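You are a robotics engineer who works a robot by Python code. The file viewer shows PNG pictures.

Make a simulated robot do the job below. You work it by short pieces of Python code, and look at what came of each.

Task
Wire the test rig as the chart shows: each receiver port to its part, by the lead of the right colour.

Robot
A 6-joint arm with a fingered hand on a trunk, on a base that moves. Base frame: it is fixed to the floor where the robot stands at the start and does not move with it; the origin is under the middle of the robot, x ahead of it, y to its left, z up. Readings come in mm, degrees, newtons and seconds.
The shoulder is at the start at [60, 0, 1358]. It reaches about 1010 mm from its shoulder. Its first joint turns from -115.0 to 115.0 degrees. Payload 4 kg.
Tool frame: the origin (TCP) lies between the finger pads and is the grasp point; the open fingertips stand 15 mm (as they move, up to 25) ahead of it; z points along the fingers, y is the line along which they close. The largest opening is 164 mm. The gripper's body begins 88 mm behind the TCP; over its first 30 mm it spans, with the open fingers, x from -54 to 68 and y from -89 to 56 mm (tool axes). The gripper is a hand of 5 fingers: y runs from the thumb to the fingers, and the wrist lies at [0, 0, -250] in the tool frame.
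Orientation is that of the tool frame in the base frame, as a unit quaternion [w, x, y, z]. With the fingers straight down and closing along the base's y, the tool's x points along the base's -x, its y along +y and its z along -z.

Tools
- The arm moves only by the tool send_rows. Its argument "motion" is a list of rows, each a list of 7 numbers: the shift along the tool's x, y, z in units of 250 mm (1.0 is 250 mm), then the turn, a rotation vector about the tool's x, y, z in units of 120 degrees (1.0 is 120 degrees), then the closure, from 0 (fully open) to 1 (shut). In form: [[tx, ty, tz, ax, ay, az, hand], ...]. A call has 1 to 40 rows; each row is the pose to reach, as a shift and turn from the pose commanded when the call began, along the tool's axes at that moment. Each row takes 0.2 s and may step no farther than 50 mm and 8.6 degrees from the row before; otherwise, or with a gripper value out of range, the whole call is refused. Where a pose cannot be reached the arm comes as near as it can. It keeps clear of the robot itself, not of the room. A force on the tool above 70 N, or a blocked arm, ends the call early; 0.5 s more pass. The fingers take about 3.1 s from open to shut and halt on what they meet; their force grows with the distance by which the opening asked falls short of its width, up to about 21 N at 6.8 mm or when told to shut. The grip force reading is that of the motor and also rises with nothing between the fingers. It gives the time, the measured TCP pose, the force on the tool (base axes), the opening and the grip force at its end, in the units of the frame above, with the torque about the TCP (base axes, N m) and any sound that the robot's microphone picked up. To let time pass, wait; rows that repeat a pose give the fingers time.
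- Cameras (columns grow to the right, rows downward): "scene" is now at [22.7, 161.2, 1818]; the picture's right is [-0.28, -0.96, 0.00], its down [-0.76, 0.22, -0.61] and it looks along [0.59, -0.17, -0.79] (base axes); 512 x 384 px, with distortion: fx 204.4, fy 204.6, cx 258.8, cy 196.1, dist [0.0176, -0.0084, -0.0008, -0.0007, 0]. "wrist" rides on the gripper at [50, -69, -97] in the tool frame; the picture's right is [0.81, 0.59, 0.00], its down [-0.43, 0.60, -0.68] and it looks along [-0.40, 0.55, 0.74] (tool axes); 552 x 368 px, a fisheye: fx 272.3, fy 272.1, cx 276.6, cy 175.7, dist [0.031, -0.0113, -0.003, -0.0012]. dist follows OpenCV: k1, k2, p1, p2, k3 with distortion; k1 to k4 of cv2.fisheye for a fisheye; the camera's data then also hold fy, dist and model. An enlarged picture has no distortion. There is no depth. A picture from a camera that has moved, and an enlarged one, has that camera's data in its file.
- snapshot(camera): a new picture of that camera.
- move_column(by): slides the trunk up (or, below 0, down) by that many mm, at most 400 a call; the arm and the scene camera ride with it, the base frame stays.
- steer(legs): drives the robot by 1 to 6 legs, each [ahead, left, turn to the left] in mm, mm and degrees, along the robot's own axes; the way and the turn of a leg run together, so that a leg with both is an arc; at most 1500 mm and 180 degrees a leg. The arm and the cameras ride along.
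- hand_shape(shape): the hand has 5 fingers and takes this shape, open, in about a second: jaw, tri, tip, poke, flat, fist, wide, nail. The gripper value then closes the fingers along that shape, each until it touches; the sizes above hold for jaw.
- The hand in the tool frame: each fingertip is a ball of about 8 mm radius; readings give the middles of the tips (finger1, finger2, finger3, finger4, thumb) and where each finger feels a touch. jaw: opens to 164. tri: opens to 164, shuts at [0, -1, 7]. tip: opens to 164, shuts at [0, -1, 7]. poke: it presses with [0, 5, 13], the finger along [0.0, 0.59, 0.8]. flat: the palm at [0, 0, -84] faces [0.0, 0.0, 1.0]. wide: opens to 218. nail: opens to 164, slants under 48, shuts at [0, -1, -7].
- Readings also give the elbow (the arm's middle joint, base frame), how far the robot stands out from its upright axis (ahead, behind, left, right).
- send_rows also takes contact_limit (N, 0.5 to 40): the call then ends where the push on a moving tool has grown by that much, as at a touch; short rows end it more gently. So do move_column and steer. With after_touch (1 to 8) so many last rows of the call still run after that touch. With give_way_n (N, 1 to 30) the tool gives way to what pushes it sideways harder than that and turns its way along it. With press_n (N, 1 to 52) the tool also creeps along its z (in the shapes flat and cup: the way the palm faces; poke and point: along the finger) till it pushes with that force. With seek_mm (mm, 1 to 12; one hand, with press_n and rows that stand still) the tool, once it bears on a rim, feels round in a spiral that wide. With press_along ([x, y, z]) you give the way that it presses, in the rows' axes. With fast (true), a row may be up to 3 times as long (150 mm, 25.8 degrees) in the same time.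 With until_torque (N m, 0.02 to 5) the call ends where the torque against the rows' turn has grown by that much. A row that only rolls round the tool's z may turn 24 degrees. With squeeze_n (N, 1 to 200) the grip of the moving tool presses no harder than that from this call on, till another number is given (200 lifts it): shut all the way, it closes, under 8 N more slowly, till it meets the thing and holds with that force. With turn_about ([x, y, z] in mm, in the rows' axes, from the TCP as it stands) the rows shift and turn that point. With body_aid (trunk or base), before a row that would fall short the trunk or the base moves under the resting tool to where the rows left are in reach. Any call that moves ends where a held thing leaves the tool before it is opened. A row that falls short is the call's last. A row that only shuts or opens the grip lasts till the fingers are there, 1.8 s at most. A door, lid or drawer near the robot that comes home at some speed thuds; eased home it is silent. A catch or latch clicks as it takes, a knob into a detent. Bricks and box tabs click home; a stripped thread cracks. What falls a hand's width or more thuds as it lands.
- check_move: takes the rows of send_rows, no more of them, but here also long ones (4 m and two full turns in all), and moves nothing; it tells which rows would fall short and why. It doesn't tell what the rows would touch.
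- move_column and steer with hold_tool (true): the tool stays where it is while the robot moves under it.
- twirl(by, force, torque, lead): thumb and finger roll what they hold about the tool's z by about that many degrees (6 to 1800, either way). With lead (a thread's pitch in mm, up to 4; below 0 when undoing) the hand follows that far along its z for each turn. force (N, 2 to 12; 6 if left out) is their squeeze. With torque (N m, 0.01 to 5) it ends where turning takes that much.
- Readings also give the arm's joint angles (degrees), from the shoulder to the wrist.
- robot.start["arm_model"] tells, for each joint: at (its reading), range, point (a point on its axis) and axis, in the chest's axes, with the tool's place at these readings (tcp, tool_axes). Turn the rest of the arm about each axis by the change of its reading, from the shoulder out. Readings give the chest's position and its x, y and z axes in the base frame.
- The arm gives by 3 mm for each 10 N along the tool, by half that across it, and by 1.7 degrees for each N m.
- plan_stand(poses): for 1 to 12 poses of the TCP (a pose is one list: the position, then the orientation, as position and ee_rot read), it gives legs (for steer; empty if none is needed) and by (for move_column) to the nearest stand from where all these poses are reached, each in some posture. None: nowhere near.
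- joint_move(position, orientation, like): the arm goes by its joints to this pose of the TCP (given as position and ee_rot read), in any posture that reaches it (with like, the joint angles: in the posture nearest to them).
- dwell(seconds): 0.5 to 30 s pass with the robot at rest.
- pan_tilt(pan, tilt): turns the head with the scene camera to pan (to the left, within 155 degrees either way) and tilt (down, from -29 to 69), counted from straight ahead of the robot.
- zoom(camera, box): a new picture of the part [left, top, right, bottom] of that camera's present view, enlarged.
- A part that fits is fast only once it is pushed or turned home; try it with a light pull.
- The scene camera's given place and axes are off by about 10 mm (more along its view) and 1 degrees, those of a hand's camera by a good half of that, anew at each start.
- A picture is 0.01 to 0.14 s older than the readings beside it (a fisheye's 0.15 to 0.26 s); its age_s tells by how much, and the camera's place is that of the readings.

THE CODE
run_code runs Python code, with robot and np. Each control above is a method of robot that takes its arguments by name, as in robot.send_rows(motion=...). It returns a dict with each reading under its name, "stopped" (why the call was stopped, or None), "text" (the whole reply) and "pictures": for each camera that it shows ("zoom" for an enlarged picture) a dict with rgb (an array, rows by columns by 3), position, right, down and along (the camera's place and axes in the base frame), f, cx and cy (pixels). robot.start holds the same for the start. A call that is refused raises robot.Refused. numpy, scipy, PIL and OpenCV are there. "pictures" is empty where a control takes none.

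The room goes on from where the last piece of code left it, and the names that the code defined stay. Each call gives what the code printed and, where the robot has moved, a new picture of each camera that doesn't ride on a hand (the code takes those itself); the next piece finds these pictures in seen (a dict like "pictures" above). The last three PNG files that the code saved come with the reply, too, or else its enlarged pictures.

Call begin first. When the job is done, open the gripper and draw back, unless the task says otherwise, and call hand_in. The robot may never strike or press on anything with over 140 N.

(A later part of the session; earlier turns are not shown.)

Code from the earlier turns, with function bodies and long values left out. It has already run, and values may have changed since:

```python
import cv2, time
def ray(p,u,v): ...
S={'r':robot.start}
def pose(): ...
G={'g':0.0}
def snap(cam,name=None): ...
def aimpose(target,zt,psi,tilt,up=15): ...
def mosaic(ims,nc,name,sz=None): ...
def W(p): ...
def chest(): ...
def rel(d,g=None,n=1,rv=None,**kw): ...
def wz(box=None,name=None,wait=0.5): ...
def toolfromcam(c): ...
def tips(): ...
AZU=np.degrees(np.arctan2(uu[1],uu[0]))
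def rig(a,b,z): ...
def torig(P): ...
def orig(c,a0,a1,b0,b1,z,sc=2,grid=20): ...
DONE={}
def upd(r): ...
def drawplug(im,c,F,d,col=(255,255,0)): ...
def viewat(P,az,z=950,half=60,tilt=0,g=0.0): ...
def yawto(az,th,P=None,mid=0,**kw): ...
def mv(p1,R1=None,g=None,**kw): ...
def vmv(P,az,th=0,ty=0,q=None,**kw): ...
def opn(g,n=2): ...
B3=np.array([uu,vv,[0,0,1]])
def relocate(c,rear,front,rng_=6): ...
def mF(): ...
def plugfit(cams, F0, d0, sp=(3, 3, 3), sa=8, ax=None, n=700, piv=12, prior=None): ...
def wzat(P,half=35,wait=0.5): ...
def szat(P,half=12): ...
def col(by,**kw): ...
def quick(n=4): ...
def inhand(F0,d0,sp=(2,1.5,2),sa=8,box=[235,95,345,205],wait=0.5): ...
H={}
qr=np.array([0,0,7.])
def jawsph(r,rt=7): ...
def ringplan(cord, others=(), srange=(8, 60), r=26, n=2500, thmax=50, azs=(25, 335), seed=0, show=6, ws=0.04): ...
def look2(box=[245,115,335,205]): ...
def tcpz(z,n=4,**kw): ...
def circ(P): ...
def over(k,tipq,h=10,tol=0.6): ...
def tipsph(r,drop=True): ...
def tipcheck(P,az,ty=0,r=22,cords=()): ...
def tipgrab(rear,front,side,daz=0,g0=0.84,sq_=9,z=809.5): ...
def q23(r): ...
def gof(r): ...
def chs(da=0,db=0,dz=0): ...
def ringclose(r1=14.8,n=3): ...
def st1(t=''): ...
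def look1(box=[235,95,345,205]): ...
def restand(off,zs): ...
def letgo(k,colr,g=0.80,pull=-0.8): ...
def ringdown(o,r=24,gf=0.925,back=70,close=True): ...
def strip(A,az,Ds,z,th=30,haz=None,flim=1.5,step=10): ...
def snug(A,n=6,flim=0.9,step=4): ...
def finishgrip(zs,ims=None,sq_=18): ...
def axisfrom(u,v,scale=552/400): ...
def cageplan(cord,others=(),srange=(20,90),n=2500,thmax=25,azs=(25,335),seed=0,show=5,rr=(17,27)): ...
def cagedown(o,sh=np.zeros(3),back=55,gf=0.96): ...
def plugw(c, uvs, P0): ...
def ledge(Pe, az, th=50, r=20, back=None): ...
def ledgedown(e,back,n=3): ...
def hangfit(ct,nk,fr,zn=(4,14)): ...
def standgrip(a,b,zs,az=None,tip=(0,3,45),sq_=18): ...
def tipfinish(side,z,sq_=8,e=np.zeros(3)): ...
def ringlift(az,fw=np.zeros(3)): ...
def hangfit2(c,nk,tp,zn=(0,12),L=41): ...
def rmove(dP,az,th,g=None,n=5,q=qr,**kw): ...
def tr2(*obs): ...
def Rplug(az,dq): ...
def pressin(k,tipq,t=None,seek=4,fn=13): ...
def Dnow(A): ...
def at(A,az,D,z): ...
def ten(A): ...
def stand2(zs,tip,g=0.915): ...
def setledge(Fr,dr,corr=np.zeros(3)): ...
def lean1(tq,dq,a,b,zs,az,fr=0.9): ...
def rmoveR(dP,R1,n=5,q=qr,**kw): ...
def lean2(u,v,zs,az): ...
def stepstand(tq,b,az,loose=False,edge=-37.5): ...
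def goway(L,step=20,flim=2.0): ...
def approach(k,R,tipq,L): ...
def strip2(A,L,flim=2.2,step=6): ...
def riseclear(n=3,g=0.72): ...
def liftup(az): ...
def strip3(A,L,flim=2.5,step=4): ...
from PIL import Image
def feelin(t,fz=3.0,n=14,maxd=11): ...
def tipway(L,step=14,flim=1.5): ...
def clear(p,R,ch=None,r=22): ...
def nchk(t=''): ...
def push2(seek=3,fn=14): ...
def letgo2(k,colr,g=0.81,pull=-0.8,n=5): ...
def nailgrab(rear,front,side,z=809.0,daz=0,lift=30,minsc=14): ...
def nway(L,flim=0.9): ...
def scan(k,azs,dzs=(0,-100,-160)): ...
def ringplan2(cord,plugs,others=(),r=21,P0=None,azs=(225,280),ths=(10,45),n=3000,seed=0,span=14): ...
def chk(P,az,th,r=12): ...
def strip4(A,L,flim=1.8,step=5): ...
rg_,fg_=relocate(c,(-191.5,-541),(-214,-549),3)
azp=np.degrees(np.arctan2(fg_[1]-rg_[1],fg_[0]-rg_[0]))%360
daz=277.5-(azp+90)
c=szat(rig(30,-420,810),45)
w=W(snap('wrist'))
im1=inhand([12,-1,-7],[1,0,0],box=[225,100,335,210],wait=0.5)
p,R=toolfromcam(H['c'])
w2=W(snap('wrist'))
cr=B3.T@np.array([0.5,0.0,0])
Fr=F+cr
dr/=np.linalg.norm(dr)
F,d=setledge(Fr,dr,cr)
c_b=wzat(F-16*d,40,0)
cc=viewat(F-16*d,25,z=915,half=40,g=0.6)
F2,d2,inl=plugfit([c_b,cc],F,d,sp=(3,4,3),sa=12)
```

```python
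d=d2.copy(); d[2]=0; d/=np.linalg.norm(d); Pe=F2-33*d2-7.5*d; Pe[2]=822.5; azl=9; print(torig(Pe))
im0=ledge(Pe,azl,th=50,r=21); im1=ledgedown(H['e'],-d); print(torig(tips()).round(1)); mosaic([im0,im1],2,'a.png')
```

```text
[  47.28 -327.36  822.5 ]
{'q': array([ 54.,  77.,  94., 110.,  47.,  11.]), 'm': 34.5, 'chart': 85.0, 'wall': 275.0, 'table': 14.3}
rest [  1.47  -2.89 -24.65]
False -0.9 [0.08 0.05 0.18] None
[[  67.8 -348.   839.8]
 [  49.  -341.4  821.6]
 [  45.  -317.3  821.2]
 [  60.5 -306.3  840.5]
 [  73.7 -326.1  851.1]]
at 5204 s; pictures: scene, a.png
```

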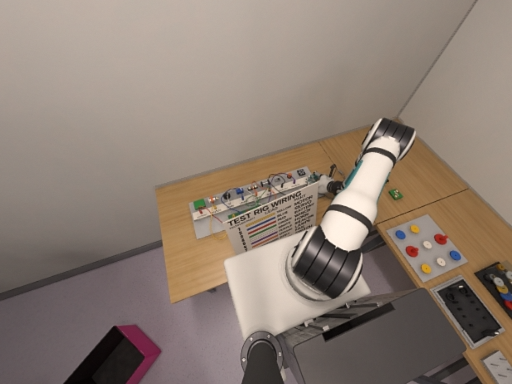

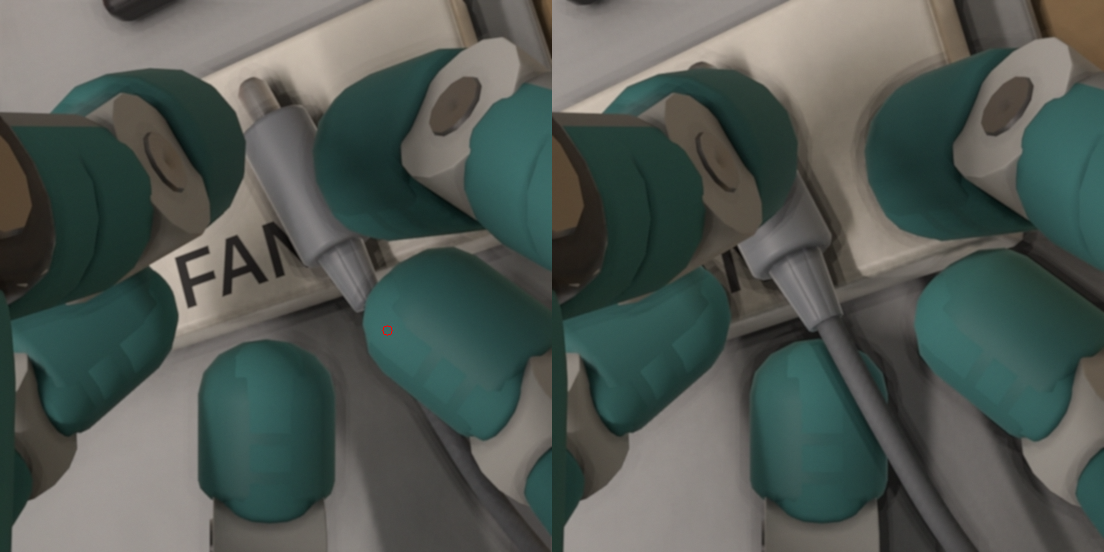

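```python
ims=[]; R=pose()[1]; r0=90-83*G['g']; upd(robot.send_rows(motion=[[0,0,0,0,0,0,G['g']]],squeeze_n=3))
rel(R@(q23(r0)-q23(13.5))+[0,0,1.8]+B3.T@np.array([0,1.5,0]),g=gof(13.5),n=4); upd(robot.dwell(seconds=0.5)); st1('closed'); print(mF()); ims.append(wz([235,95,345,205],wait=0)['rgb'])
def relr(dv,n=4):
    tgt=pose()[0]+dv
    for tr in range(3):
        if not rel(tgt-pose()[0],n=n)['stopped']: break
relr(d*1.5+[0,0,6]); relr(d*5+[0,0,3]); st1('forward'); print(mF()); ims.append(wz([235,95,345,205],wait=0)['rgb'])
relr(np.array([0,0,12.]),5); ims.append(wz([235,95,345,205])['rgb']); relr(np.array([0,0,25.]),6)
P=pose()[0]+pose()[1]@qr; vmv(P+[0,0,12],azl,25,0,qr,astep=4); vmv(P+[0,0,18],azl,0,0,qr,astep=4); st1('upright'); c=wz([235,95,345,205],wait=1.0); ims.append(c['rgb'])
mosaic(ims,2,'a.png'); print(torig(pose()[0]),S['heard'])
```

```text
closed None 14.7 2.6 [None, None, None, None, [-1.2, -9.0, 8.2]] [[7.1, 10.0, 5.3], [0.1, -13.0, 4.8]]
[ 0.08 -0.11  0.64]
forward None 13.0 0.1 [None, [5.3, 13.7, 15.4], None, None, None] [[8.5, 13.0, 5.1], [0.3, -13.7, 6.7]]
[-3.35 -0.14  1.91]
upright None 12.3 0.0 None [[8.7, 11.6, 6.9], [0.3, -13.7, 6.7]]
[  62.78 -321.17  904.5 ] None
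at 5220 s; pictures: scene, a.png
```

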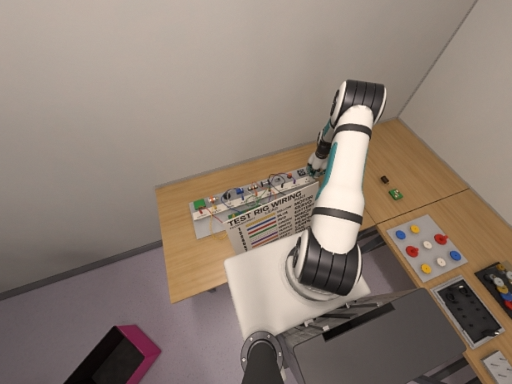

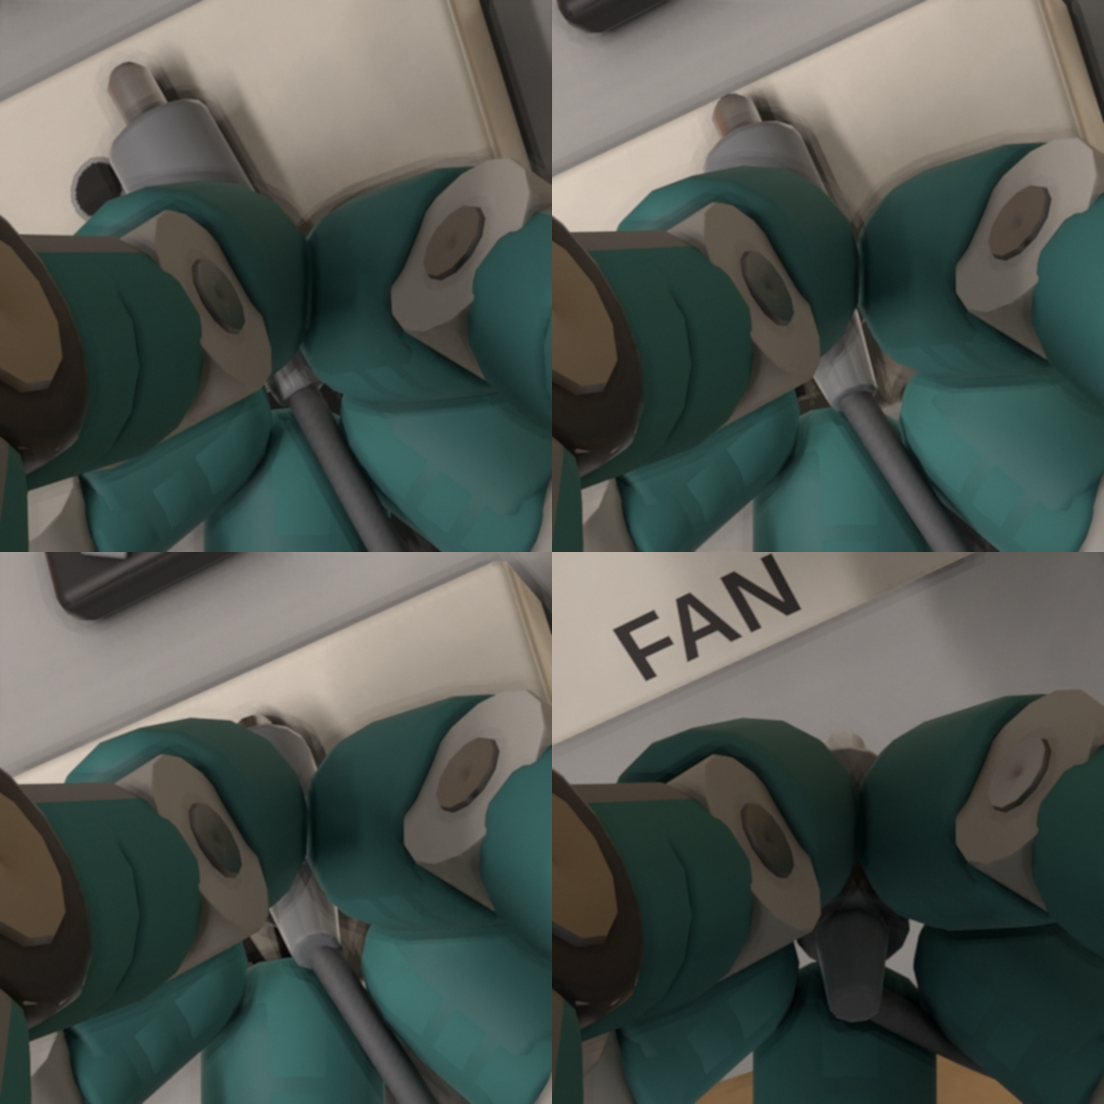

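```python
out=hangfit2(c,(302,452),(296,190),zn=(-8,0),L=42)
vmv(rig(10,-315,868),10,0,0,qr,step=8); upd(robot.dwell(seconds=1.0)); c=wz([235,95,345,205]); Image.fromarray(np.clip(c['rgb']*1.6,0,255).astype(np.uint8)).save('b.png')
stand2(808,(0.5,-1.5,39.0),g=0.922); print(H['tipz'])
Image.fromarray(np.clip(cv2.resize(H['c']['rgb'],(800,800))*1.8,0,255).astype(np.uint8)).save('c.png')
```

```text
neck [ 1.2 -2.6 -8. ] tip [ 3.4 -3.7 33.9] d [ 0.05 -0.03  1.  ] | world tip [  65.  -324.6  868.5] dir [ 0.03 -0.04 -1.  ]
neck [ 0.2 -0.9 -6. ] tip [ 2.8 -2.6 35.9] d [ 0.06 -0.04  1.  ] | world tip [  63.8 -324.2  866.6] dir [ 0.05 -0.05 -1.  ]
neck [-0.8  0.8 -4. ] tip [ 2.2 -1.6 37.8] d [ 0.07 -0.06  1.  ] | world tip [  62.6 -323.7  864.6] dir [ 0.06 -0.06 -1.  ]
neck [-1.8  2.4 -2. ] tip [ 1.6 -0.5 39.8] d [ 0.08 -0.07  0.99] | world tip [  61.5 -323.3  862.7] dir [ 0.08 -0.06 -0.99]
neck [-2.8  4.1  0. ] tip [ 0.9  0.6 41.7] d [ 0.09 -0.08  0.99] | world tip [  60.3 -322.8  860.8] dir [ 0.09 -0.07 -0.99]
34.89999999999998 [ 0.3  -0.45 -0.06] None
False 32.9 [-0.07  0.05  0.18] None
shut gap 3.8 ff 18.2 f2 [6.2 8.5 7.5] f3 [-6.5  9.6  8.1]
[[5.9, -1.6, 6.8], [4.6, 5.0, 6.6], [-3.3, 4.8, 7.4], [-4.9, -1.9, 6.3], [-0.6, -6.3, 7.2]] [-0.84  0.81  0.1 ]
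held None 3.8 17.9 [[5.9, -2.2, 7.5], [3.7, 4.9, 7.0], [-2.8, 4.0, 7.5], [-4.7, -2.6, 7.2], [0.1, -6.9, 6.6]] [[6.2, 8.5, 7.5], [-0.3, -11.5, 6.9]]
32.89999999999998
at 5236 s; pictures: scene, b.png, a.png, c.png
```

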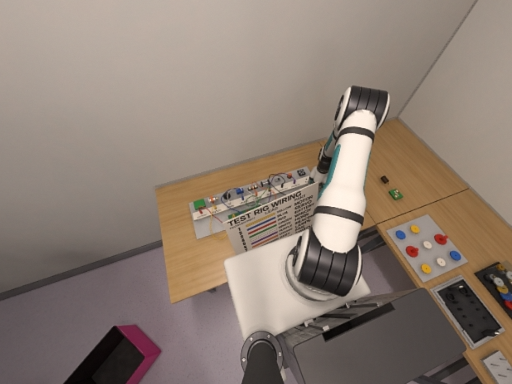

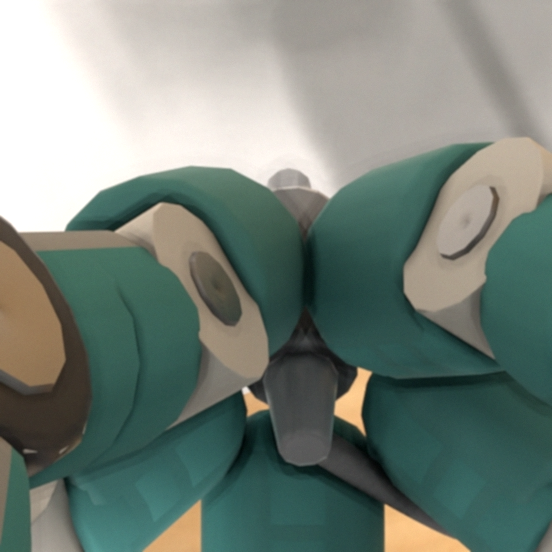

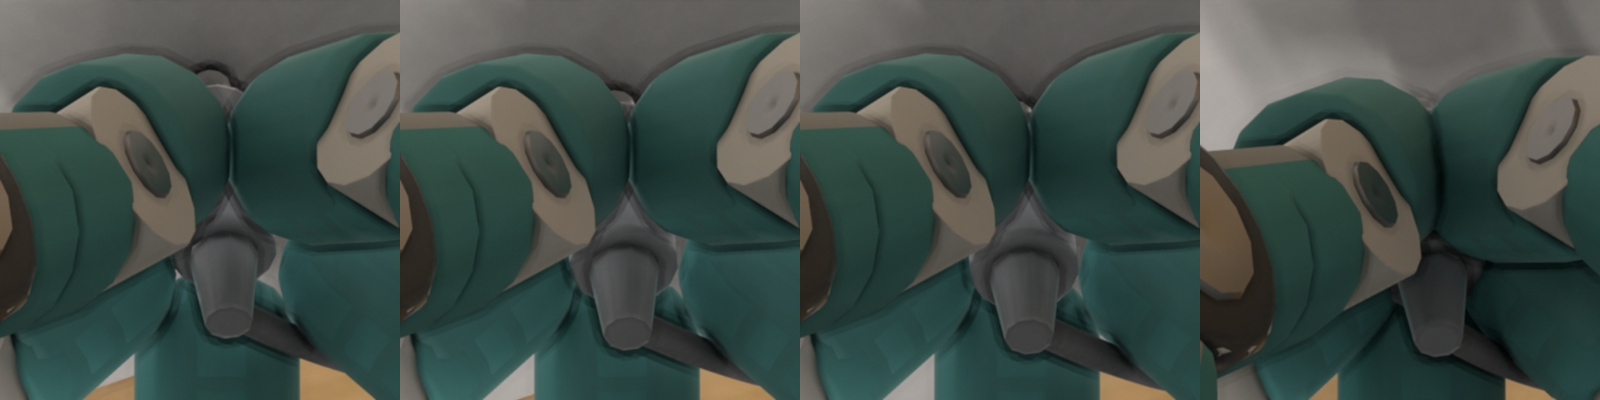

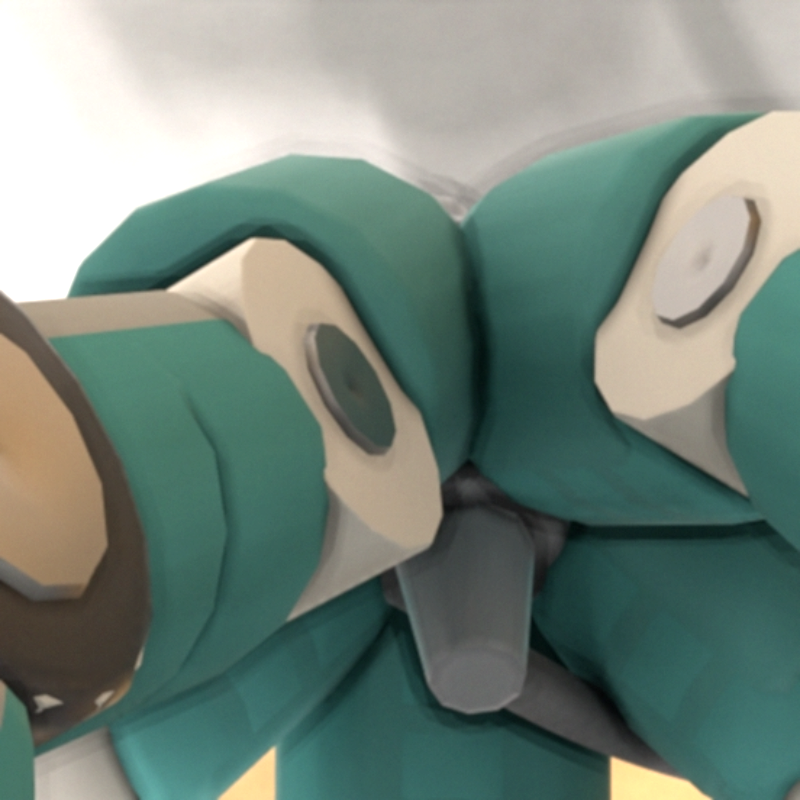

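```python
tipq,dq=axisfrom(238,338); scan('8',(36,72,108),(0,-100))
for az in (36,54,72):
    R=B3@Rplug(az,dq); out=[]
    for r_,z in ((11,817),(21,817)):
        h=jawsph(r_); Q=h[:,:3]@R.T+np.array([0,-114,z])-R@tipq
        for b_ in (-76,-152):
            PB=np.array([(0,b_,zz) for zz in np.arange(826,860,1.5)]); PR=np.where(PB[:,2]<850,6,3.5); out.append(round((np.linalg.norm(Q[:,None]-PB[None],axis=2)-h[:,3][:,None]-PR[None]).min(),1))
    print(az,out)
```

```text
neck [ 0.7  0.7 -9.1] ring [ 0.3 -0.3  6.7] tip [-0.1 -1.5 32.9] tilt 3.9
0 36 [([-15.0, 14.0, 144.0], 28.4, 66.0), ([-20.0, 11.0, 148.0], 23.5, 62.0)]
0 72 [([-20.0, 11.0, 113.0], 29.5, 58.0), ([-30.0, 7.0, 123.0], 34.4, 52.0)]
0 108 [([-18.0, 7.0, 74.0], 28.0, 50.0), ([-34.0, 4.0, 91.0], 32.9, 42.0)]
-100 36 [([-9.0, 24.0, 138.0], 25.2, 66.0), ([-12.0, 18.0, 140.0], 28.0, 59.0)]
-100 72 [([-11.0, 20.0, 103.0], 23.3, 58.0), ([-15.0, 15.0, 107.0], 26.1, 50.0)]
-100 108 [([-8.0, 17.0, 64.0], 21.7, 50.0), ([-12.0, 11.0, 68.0], 24.6, 42.0)]
36 [np.float64(4.4), np.float64(8.5), np.float64(0.3), np.float64(3.1)]
54 [np.float64(10.6), np.float64(6.6), np.float64(8.3), np.float64(-0.9)]
72 [np.float64(4.2), np.float64(8.8), np.float64(0.2), np.float64(3.2)]
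at 5236 s; pictures: none, as the robot has not moved
```

```python
S['heard']=None
goway([((10,-298,900),25),((0,-235,915),55)],step=14)
r=col(-100,hold_tool=True); print(r['stopped'],torig(chest()[0])); st1()
goway([((-5,-160,920),66),((-2,-118,915),66)],step=12)
c=wz([245,115,335,205]); Image.fromarray(np.clip(cv2.resize(c['rgb'],(400,400))*1.5,0,255).astype(np.uint8)).save('c.png')
t=approach('8',Rplug(66,dq),tipq,[(0,-115,865),(0,-114,852),(0,-114,841)])
```

```text
(10, -298, 900) 25 [0.29 0.06 0.28] 18.4 None None
(0, -235, 915) 55 [-0.24 -0.26 -0.22] 17.7 None None
None [-461.91   10.02 1250.5 ]
 None 3.8 18.1 [[5.7, -1.9, 6.5], [3.9, 4.4, 7.1], [-3.0, 5.1, 7.6], [-4.6, -1.6, 6.5], [0.0, -6.2, 7.1]] [[6.2, 8.5, 7.5], [-0.3, -11.5, 6.9]]
(-5, -160, 920) 66 [ 0.2  -0.2  -0.31] 18.4 None None
(-2, -118, 915) 66 [ 0.21 -0.14 -0.21] 17.9 None None
(0, -115, 865) [ 0.08  0.26 -0.57] None
(0, -114, 852) [ 0.28 -0.26 -0.25] None
(0, -114, 841) [0.04 0.09 0.66] None
tip [-0.8  0.5 15.9] hole 84
tip [-0.1 -0.4 12.1] hole 87
at 5254 s; pictures: scene, c.png, a.png
```

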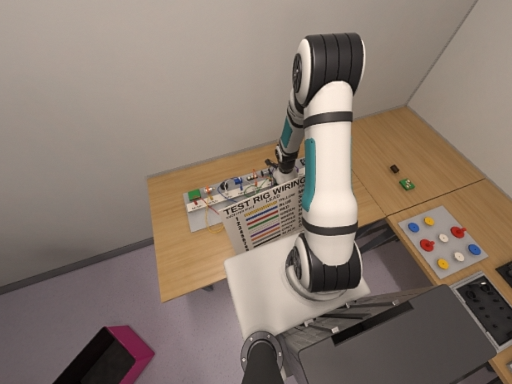

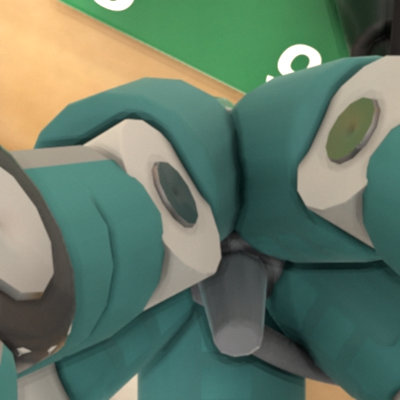

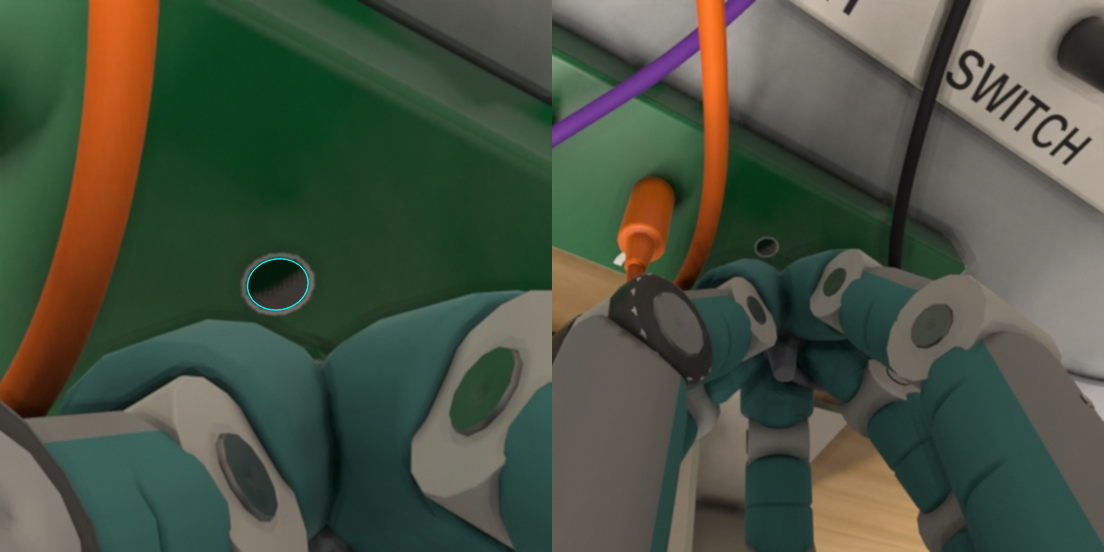

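```python
dd,f=feelin(t,fz=3.5); c0=wz([190,30,430,270],wait=0)
ok=S['heard'] is not None
if not ok: ok=push2(seek=(0 if dd>3 else 3))
c=wz([190,30,430,270]); mosaic([c0['rgb'],c['rgb']],2,'a.png')
```

```text
-0.0 [1.28 0.43 2.69] None
1.5 [1.5  0.32 3.13] None
1.2 [0.68 1.   4.36] None
   >> heard: snap
stopped in row 3: it sank and bears again, or is held from two sides; the commanded pose is now the measured one depth 8.6 [ 0.48 -1.03 -7.4 ] [0.04 0.88 6.83] heard: snap 4.1 18.5
at 5265 s; pictures: scene, a.png
```

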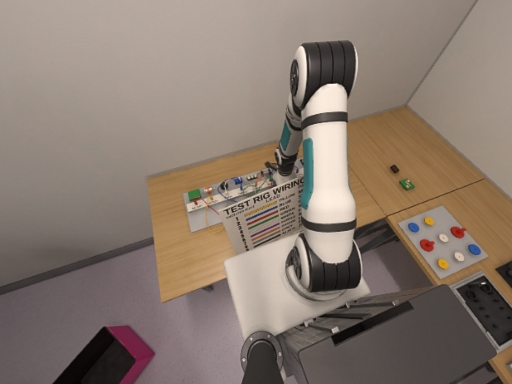

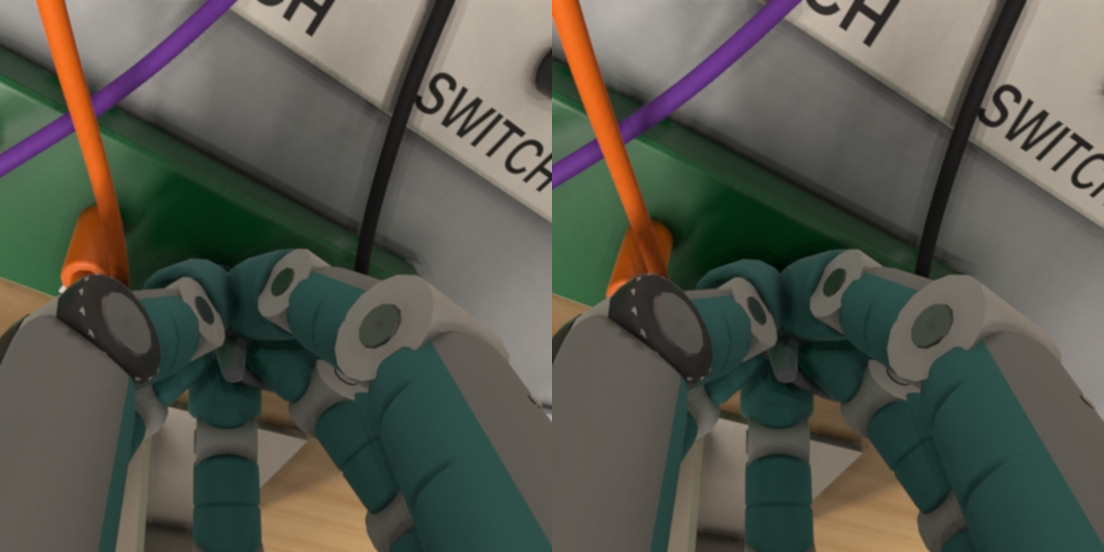

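```python
letgo2('8','grey',g=0.84); Image.fromarray(np.array(Image.open('a.png'))).save('c.png'); riseclear(2); r=col(100); print(torig(pose()[0]),DONE.get('8'))
goway([((50,-180,1050),60)],step=30)
cA=viewat(rig(0,-125,840),30,z=990,half=70,g=0.3)
goway([((50,-300,1020),80)],step=30)
p,R=aimpose(rig(0,-370,805),1030,AZU+110-90,0,up=14); mv(p,R,g=0.0); wT=W(snap('wrist')); im=orig(wT,-160,160,-540,-220,806,sc=1.725,grid=40); mosaic([cA['rgb'],im],2,'a.png',(552,552))
```

```text
pull [ 1.55  1.08 -3.14] tcp z 849.9 None
open [ 1.25 -1.02  0.84] None
None [0.17 0.12 0.02] None None
None [-0.19 -0.08  0.06] None None
None [0.16 0.1  0.03] None None
None [-0.2  -0.03 -0.07] None None
None [ 0.02 -0.2   0.12] None None
clear [-0.37 -0.2   0.04]
[   1.77 -113.35 1088.2 ] grey
(50, -180, 1050) 60 [-0.24 -0.18 -0.05] 0.0 None None
(50, -300, 1020) 80 [-0.08 -0.06  0.41] 0.0 None None
at 5297 s; pictures: scene, c.png, a.png
```

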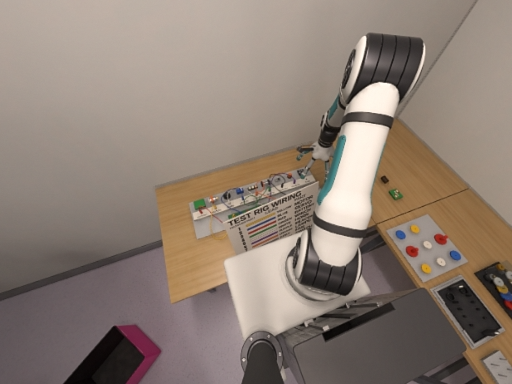

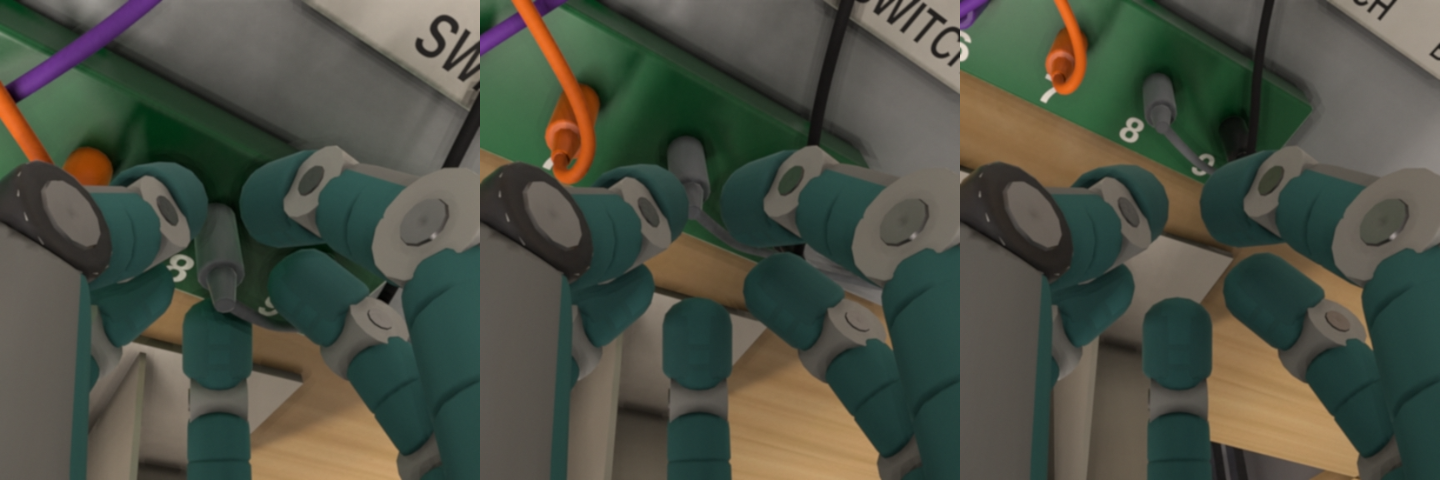

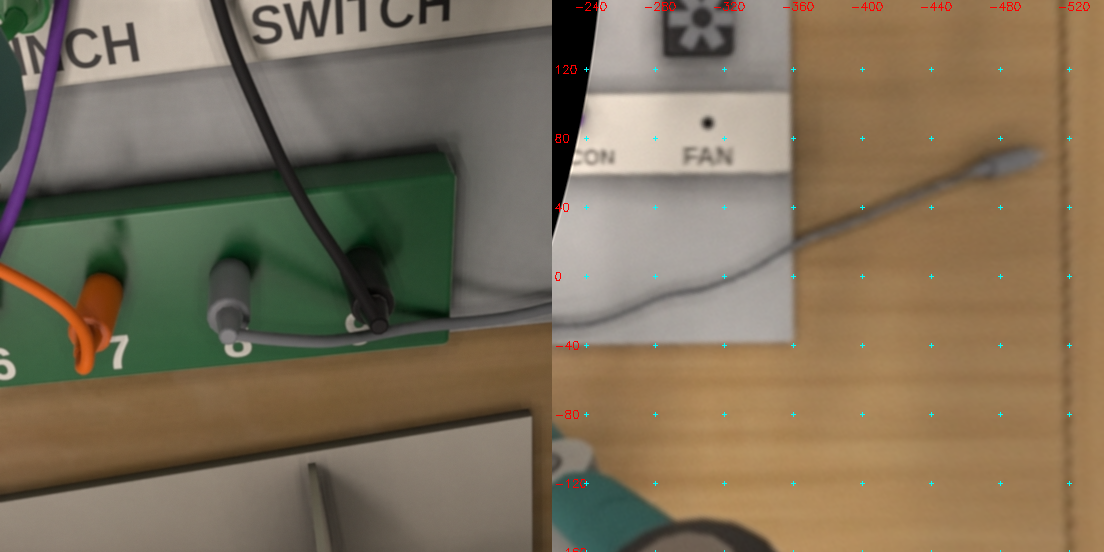

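```python
rel([0,0,40],n=2); r=col(-100); print(torig(pose()[0]))
c=viewat(rig(67,-483,806),100,z=930,half=50,g=0.0); Image.fromarray(orig(c,27,107,-523,-443,809,sc=6,grid=10)).save('c.png')
```

```text
[  25.54 -281.11  972.8 ]
at 5302 s; pictures: scene, c.png
```

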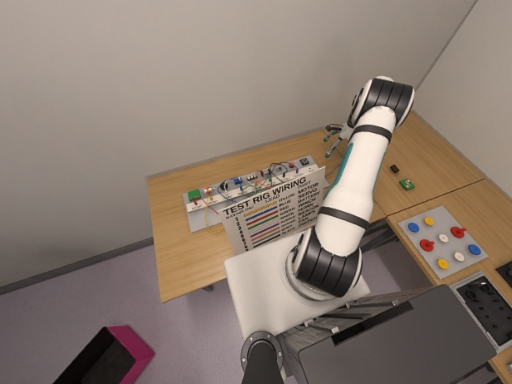

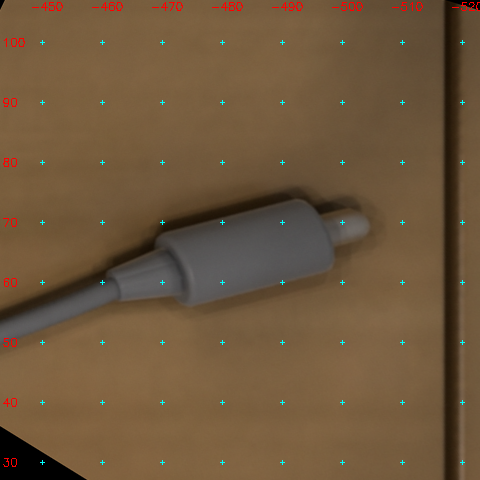

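```python
rg_,fg_=relocate(c,(62,-471.5),(67.7,-495),3); S['heard']=None
opn(0.6,2); upd(robot.hand_shape(shape='nail')); G['g']=0.0; opn(0.8,3)
yawto(193,0,rig(65,-483,940))
nailgrab(rg_,fg_,+1); print(torig(tips()).round(0))
```

```text
found [  61.82 -471.75] [  67.78 -495.  ] 32
hand az 194.3826492006755 [ 0.  -2.1 -7.3] {'q': array([ 46.,  77.,  54.,   0.,  49., -61.]), 'm': 32.5, 'chart': 125.0, 'wall': 229.0, 'table': -13.3}
(array([  61.09, -471.93]), array([  67.17, -495.15])) 19 [ -2.11  -0.38 -25.57]
None [810.8 807.2 807.2 810.4 807.4] [False, False, False, False, False] [0.0, 0.6, 0.8]
None [810.7 807.9 807.8 810.3 808.9] [False, True, False, False, True] [-0.1, -0.4, 2.5]
lift None 11.4 4.7 [None, [7.3, 4.4, -8.2], [-8.3, 5.8, -7.0], None, [0.3, -6.6, -6.3]] [[6.7, 11.6, -8.1], [-0.9, -12.3, -7.6]]
in hand: centre [-0.5 -1.4 -8.1] pitch -0.0 d [-1.    0.02 -0.01] inl 19 gap 11.5 ff 4.4
[[  11. -398.  827.]
 [  74. -475.  837.]
 [  79. -490.  837.]
 [  59. -587.  827.]
 [  53. -488.  837.]]
at 5324 s; pictures: scene, a.png
```

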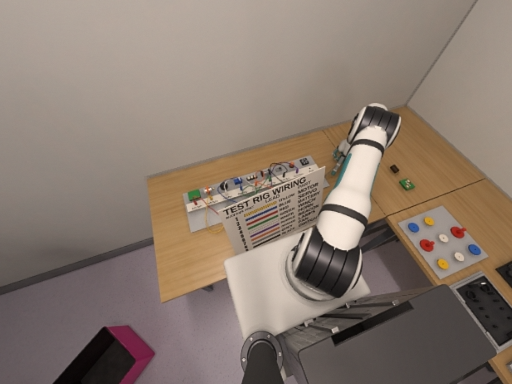

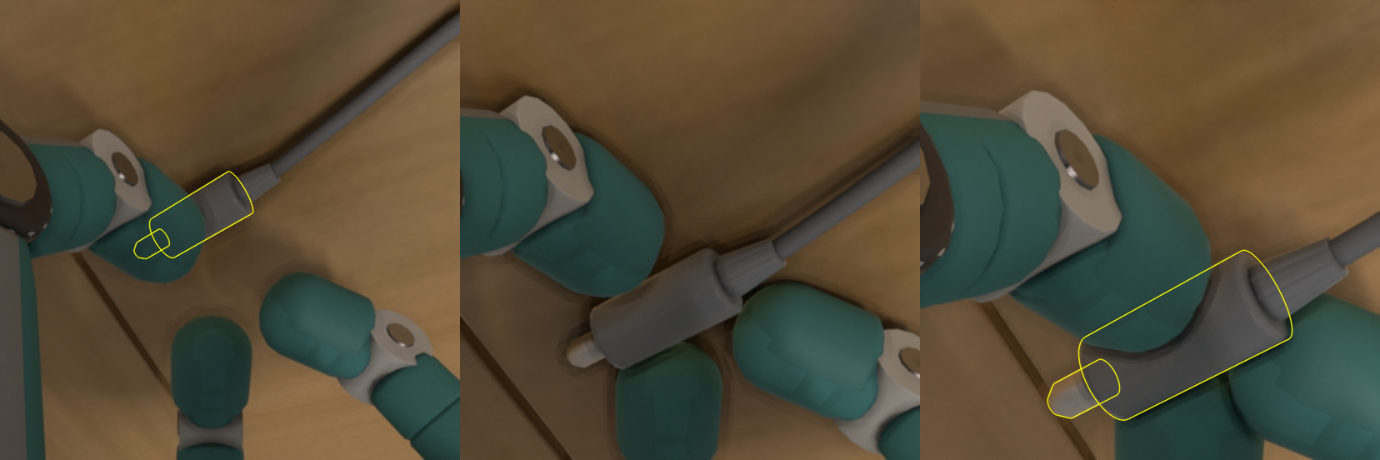

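```python
nway([((50,-478,852),194),((-50,-470,858),188),((-45,-420,862),228),((-15,-365,864),262),((35,-332,864),276),((82,-322,862),278),((72,-322,848),276)])
im1=inhand([-12,-1,-7],[-1,0,0],box=[225,100,345,220],wait=0.5); p,R=toolfromcam(H['c']); F=p+R@H['F']; d=R@H['d']; print('front',torig(F),'rear',torig(F-24*d),B3@d); print(torig(tips()).round(0))
w2=W(snap('wrist')); mosaic([im1,w2['rgb']],2,'a.png',(700,520))
```

```text
(50, -478, 852) [-0.24  0.33 -0.2 ] 11.8 None None
(-50, -470, 858) [-0.05 -0.12  0.2 ] 12.0 None None
(-45, -420, 862) [-0.44 -0.21 -0.13] 11.9 None None
(-15, -365, 864) [ 0.17  0.12 -0.29] 11.9 None None
(35, -332, 864) [ 0.02 -0.22 -0.13] 11.9 None None
(82, -322, 862) [ 0.06  0.03 -0.15] 11.9 None None
(72, -322, 848) [-0.32 -0.41 -0.26] 11.9 None None
in hand: centre [-0.4 -1.7 -8.1] pitch -1.0 d [-1.    0.03 -0.02] inl 17 gap 11.9 ff 4.9
front [  84.91 -320.83  849.27] rear [  61.16 -324.27  848.83] [0.99 0.14 0.02]
[[ -21. -367.  838.]
 [  63. -314.  847.]
 [  79. -312.  848.]
 [ 172. -344.  837.]
 [  74. -337.  847.]]
at 5340 s; pictures: scene, a.png
```

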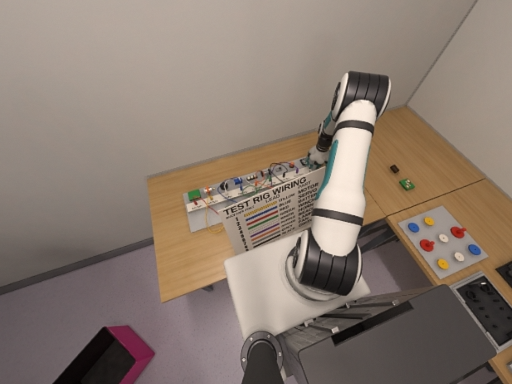

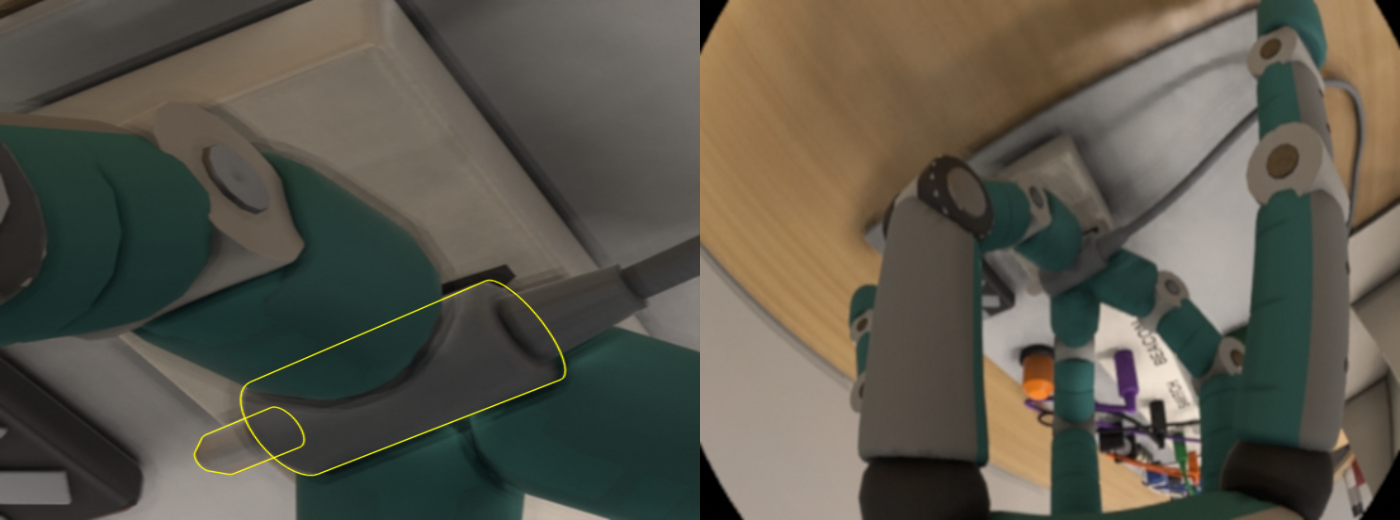

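```python
cr=B3.T@np.array([-1.5,0.0,0]); Fr=F+cr; Fr[2]=831.8; dr=d.copy(); dr[2]=0; dr/=np.linalg.norm(dr)
F,d=setledge(Fr,dr,cr); print(S['heard'])
c_b=wzat(F-16*d,40,0); rel([0,0,50],n=3)
upd(robot.hand_shape(shape='jaw')); G['g']=0.0; opn(0.6,3); yawto(25,0,rig(70,-340,970))
cc=viewat(F-16*d,25,z=915,half=40,g=0.6)
F2,d2,inl=plugfit([c_b,cc],F,d,sp=(3,4,3),sa=12); print('front',torig(F2),'rear',torig(F2-24*d2),'neck',torig(F2-33*d2),B3@d2,inl)
mosaic([drawplug(c_b['rgb'].copy(),c_b,F2,d2),drawplug(cc['rgb'].copy(),cc,F2,d2)],2,'b.png')
```

```text
False [[  60.7 -312.3  832.2]
 [  76.8 -310.1  832.6]
 [  71.3 -334.4  832.3]] [-0.18 -0.08  0.42]
front [  84.74 -323.57  832.47] rear [  61.79 -330.59  832.47] neck [  53.19 -333.22  832.47] [0.96 0.29 0.  ] 42
None
front [  84.81 -324.01  833.94] rear [  61.68 -330.26  832.53] neck [  53.01 -332.61  832.01] [0.96 0.26 0.06] 60
at 5368 s; pictures: scene, a.png, b.png
```

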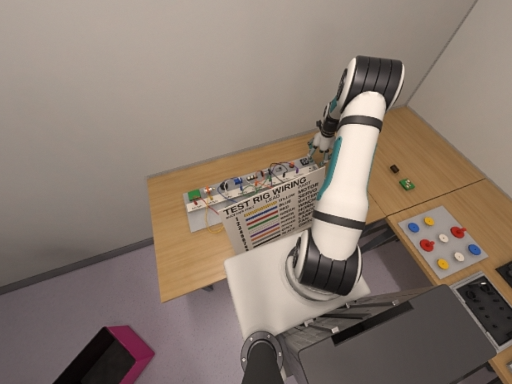

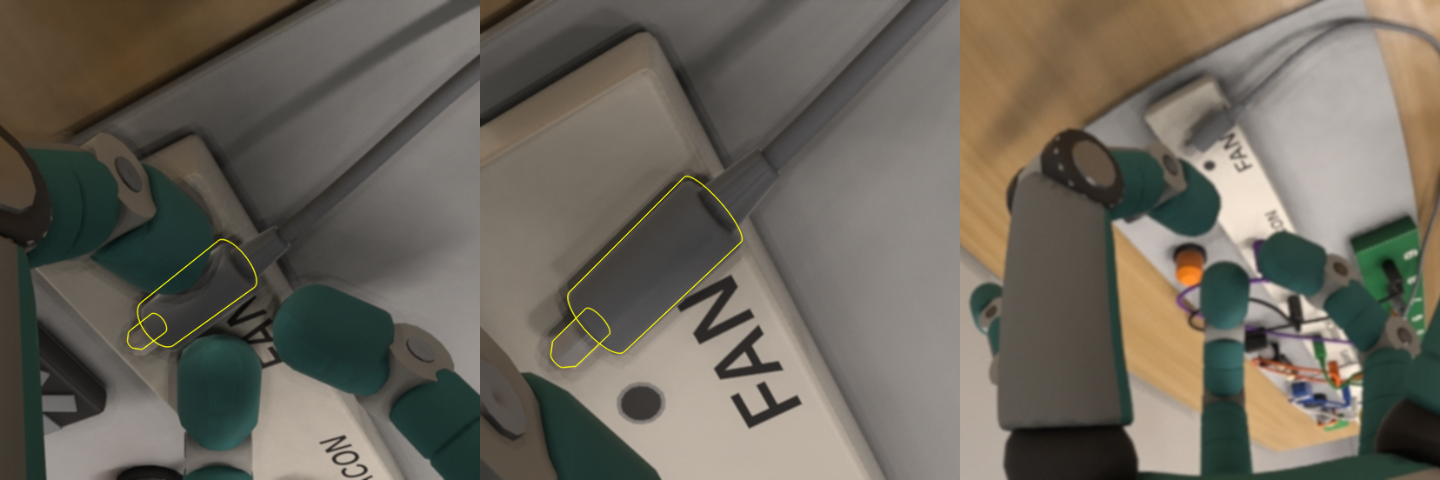

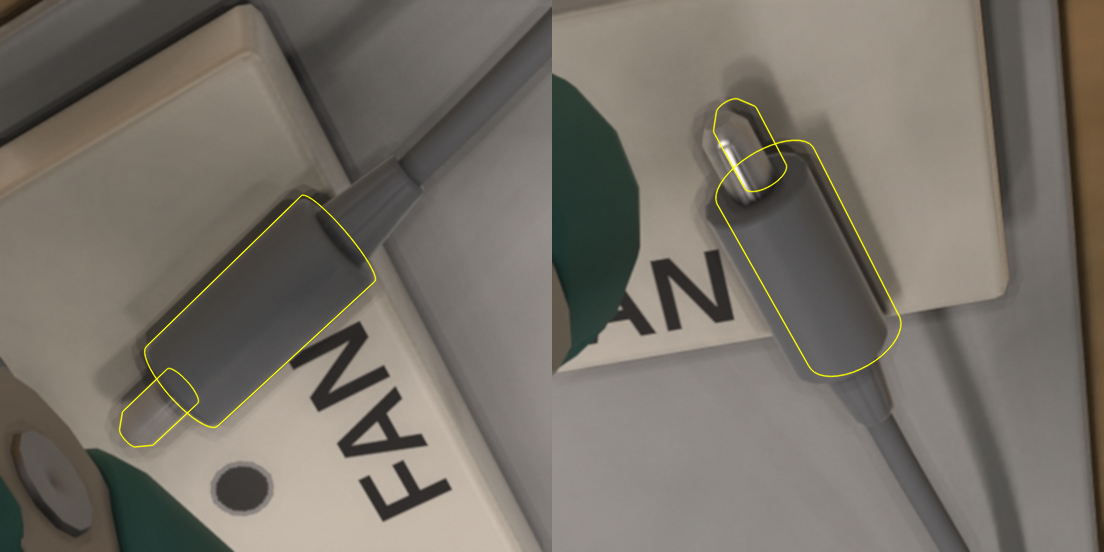

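```python
d=d2.copy(); d[2]=0; d/=np.linalg.norm(d); F0=F2.copy(); F0[2]=831.8
F2,d2,inl=plugfit([cc],F0,d,sp=(3,3,0.1),sa=4); print(torig(F2),torig(F2-33*d2),B3@d2,inl); d=d2.copy(); d[2]=0; d/=np.linalg.norm(d)
NK=F2-33*d; back=max(1.5,(torig(NK)[0]-46.5)/(B3@d)[0]); Pe=NK-back*d; Pe[2]=822.5; azl=12; print(torig(Pe),back)
r=col(100); vmv(rig(60,-335,935),25,0,0,qr)
im0=ledge(Pe,azl,th=50,r=21); im1=ledgedown(H['e'],-d); print(torig(tips()).round(1)); mosaic([im0,im1],2,'a.png')
```

```text
[  83.13 -322.51  832.  ] [  51.27 -331.09  831.51] [0.97 0.26 0.01] 27
[  46.5  -332.38  822.5 ] 4.9315587157317164
{'q': array([ 55.,  78.,  92., 104.,  47.,  13.]), 'm': 34.4, 'chart': 96.0, 'wall': 276.0, 'table': 14.3}
rest [ -0.02   1.9  -24.83]
False 0.3 [ 0.3   0.15 -0.02] None
[[  65.2 -348.5  840.8]
 [  46.9 -343.1  821.5]
 [  42.3 -318.9  822. ]
 [  55.8 -309.   840.5]
 [  69.9 -326.4  852.1]]
at 5383 s; pictures: scene, a.png
```

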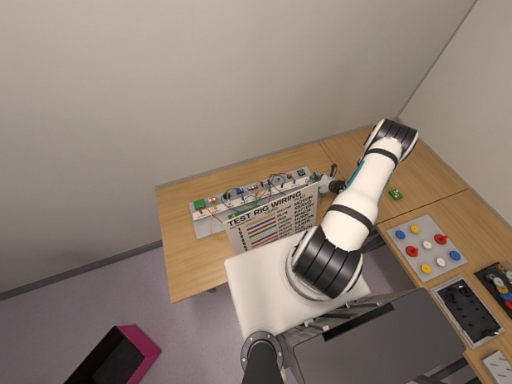

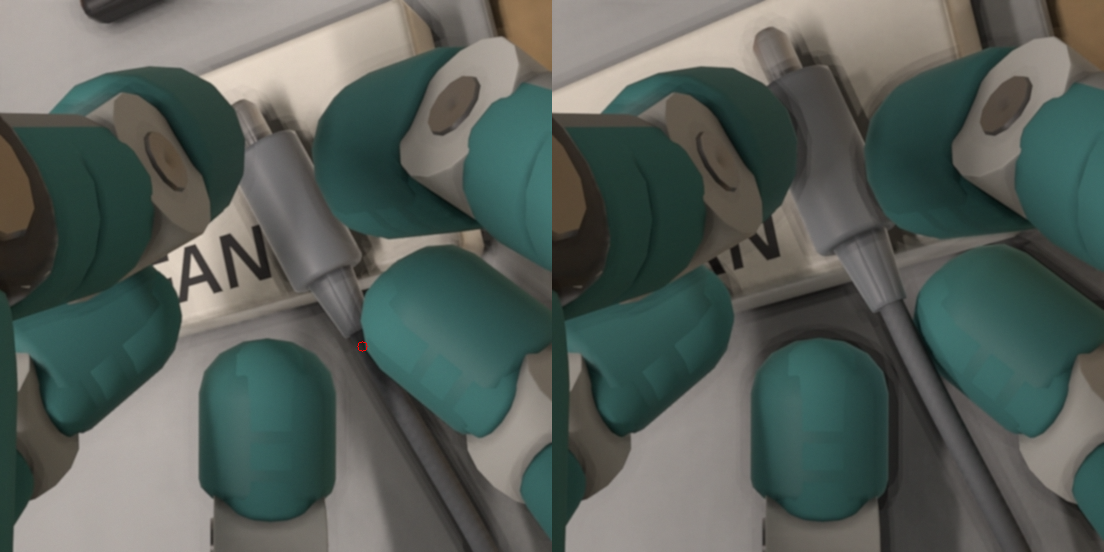

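```python
c=wz([225,100,365,240]); F3,d3,inl=plugfit([c],F2,d2,sp=(3,3,0.3),sa=6); p,R=toolfromcam(c); nk=R.T@(F3-33*d3-p); print('neck in tool',nk.round(1),inl,torig(F3-33*d3))
tp=torig(p+np.array(S['r']['fingertips'])@R.T); print(tp.round(1))
fw_=min(3.0,49.3-tp[1,0]); rel(R[:,0]*nk[0]+d*fw_+[0,0,-0.3],n=3); c=wz([225,100,365,240],'a.png'); print(mF(),S['r'].get('touch'),torig(tips())[[1,2]].round(1))
```

```text
neck in tool [3.7 6.5 5.4] 8 [  52.12 -333.5   832.67]
[[  65.7 -348.   841.8]
 [  47.3 -342.7  822.4]
 [  42.7 -318.4  822.9]
 [  56.3 -308.5  841.4]
 [  70.4 -325.9  853. ]]
[-2.9   0.72 -0.5 ] [None, [15.2, 15.6, 15.7], None, None, None] [[  49.4 -345.8  821.5]
 [  45.6 -321.4  821.9]]
at 5385 s; pictures: scene, a.png
```

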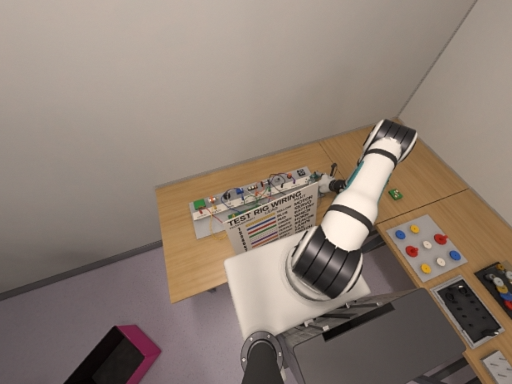

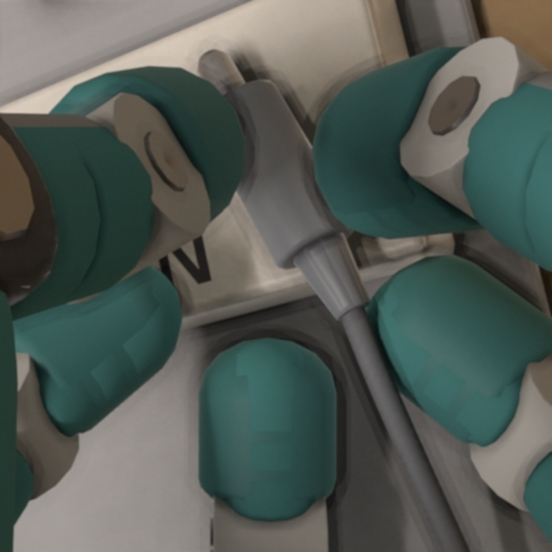

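```python
rel(-d*1.2,n=2); c=wz([225,100,365,240]); print(mF(),S['r'].get('touch')); p,R=toolfromcam(c)
for nk_,tp_ in [((343,310),(215,55))]:
    for uv in (nk_,tp_):
        o,d_=ray(c,*uv); print(torig(o+d_*(831.8-o[2])/d_[2]).round(1))
dd_=B3.T@np.array([np.cos(np.radians(22)),np.sin(np.radians(22)),0]); F3,d3,inl=plugfit([c],rig(83,-324,831.8),dd_,sp=(3,3,0.5),sa=6); nk=R.T@(F3-33*d3-p); print('neck in tool',nk.round(1),inl,torig(F3-33*d3),B3@d3)
print(torig(p+np.array(S['r']['fingertips'])@R.T).round(1)); s=szat(rig(40,-335,828),8); mosaic([drawplug(c['rgb'].copy(),c,F3,d3),cv2.resize(s['rgb'],(736,552))[:,92:644]],2,'a.png')
```

```text
[-3.51  0.92 -0.07] [None, [16.7, 14.0, 16.1], None, None, None]
[  50.  -339.   831.8]
[  90.5 -328.6  831.8]
neck in tool [5.8 3.9 5.7] 8 [  54.82 -338.26  833.87] [ 0.88  0.45 -0.11]
[[  66.1 -351.2  841.1]
 [  48.6 -348.1  823.4]
 [  43.1 -321.5  822.5]
 [  56.7 -311.7  840.9]
 [  70.8 -329.2  852.4]]
at 5386 s; pictures: scene, b.png, a.png
```

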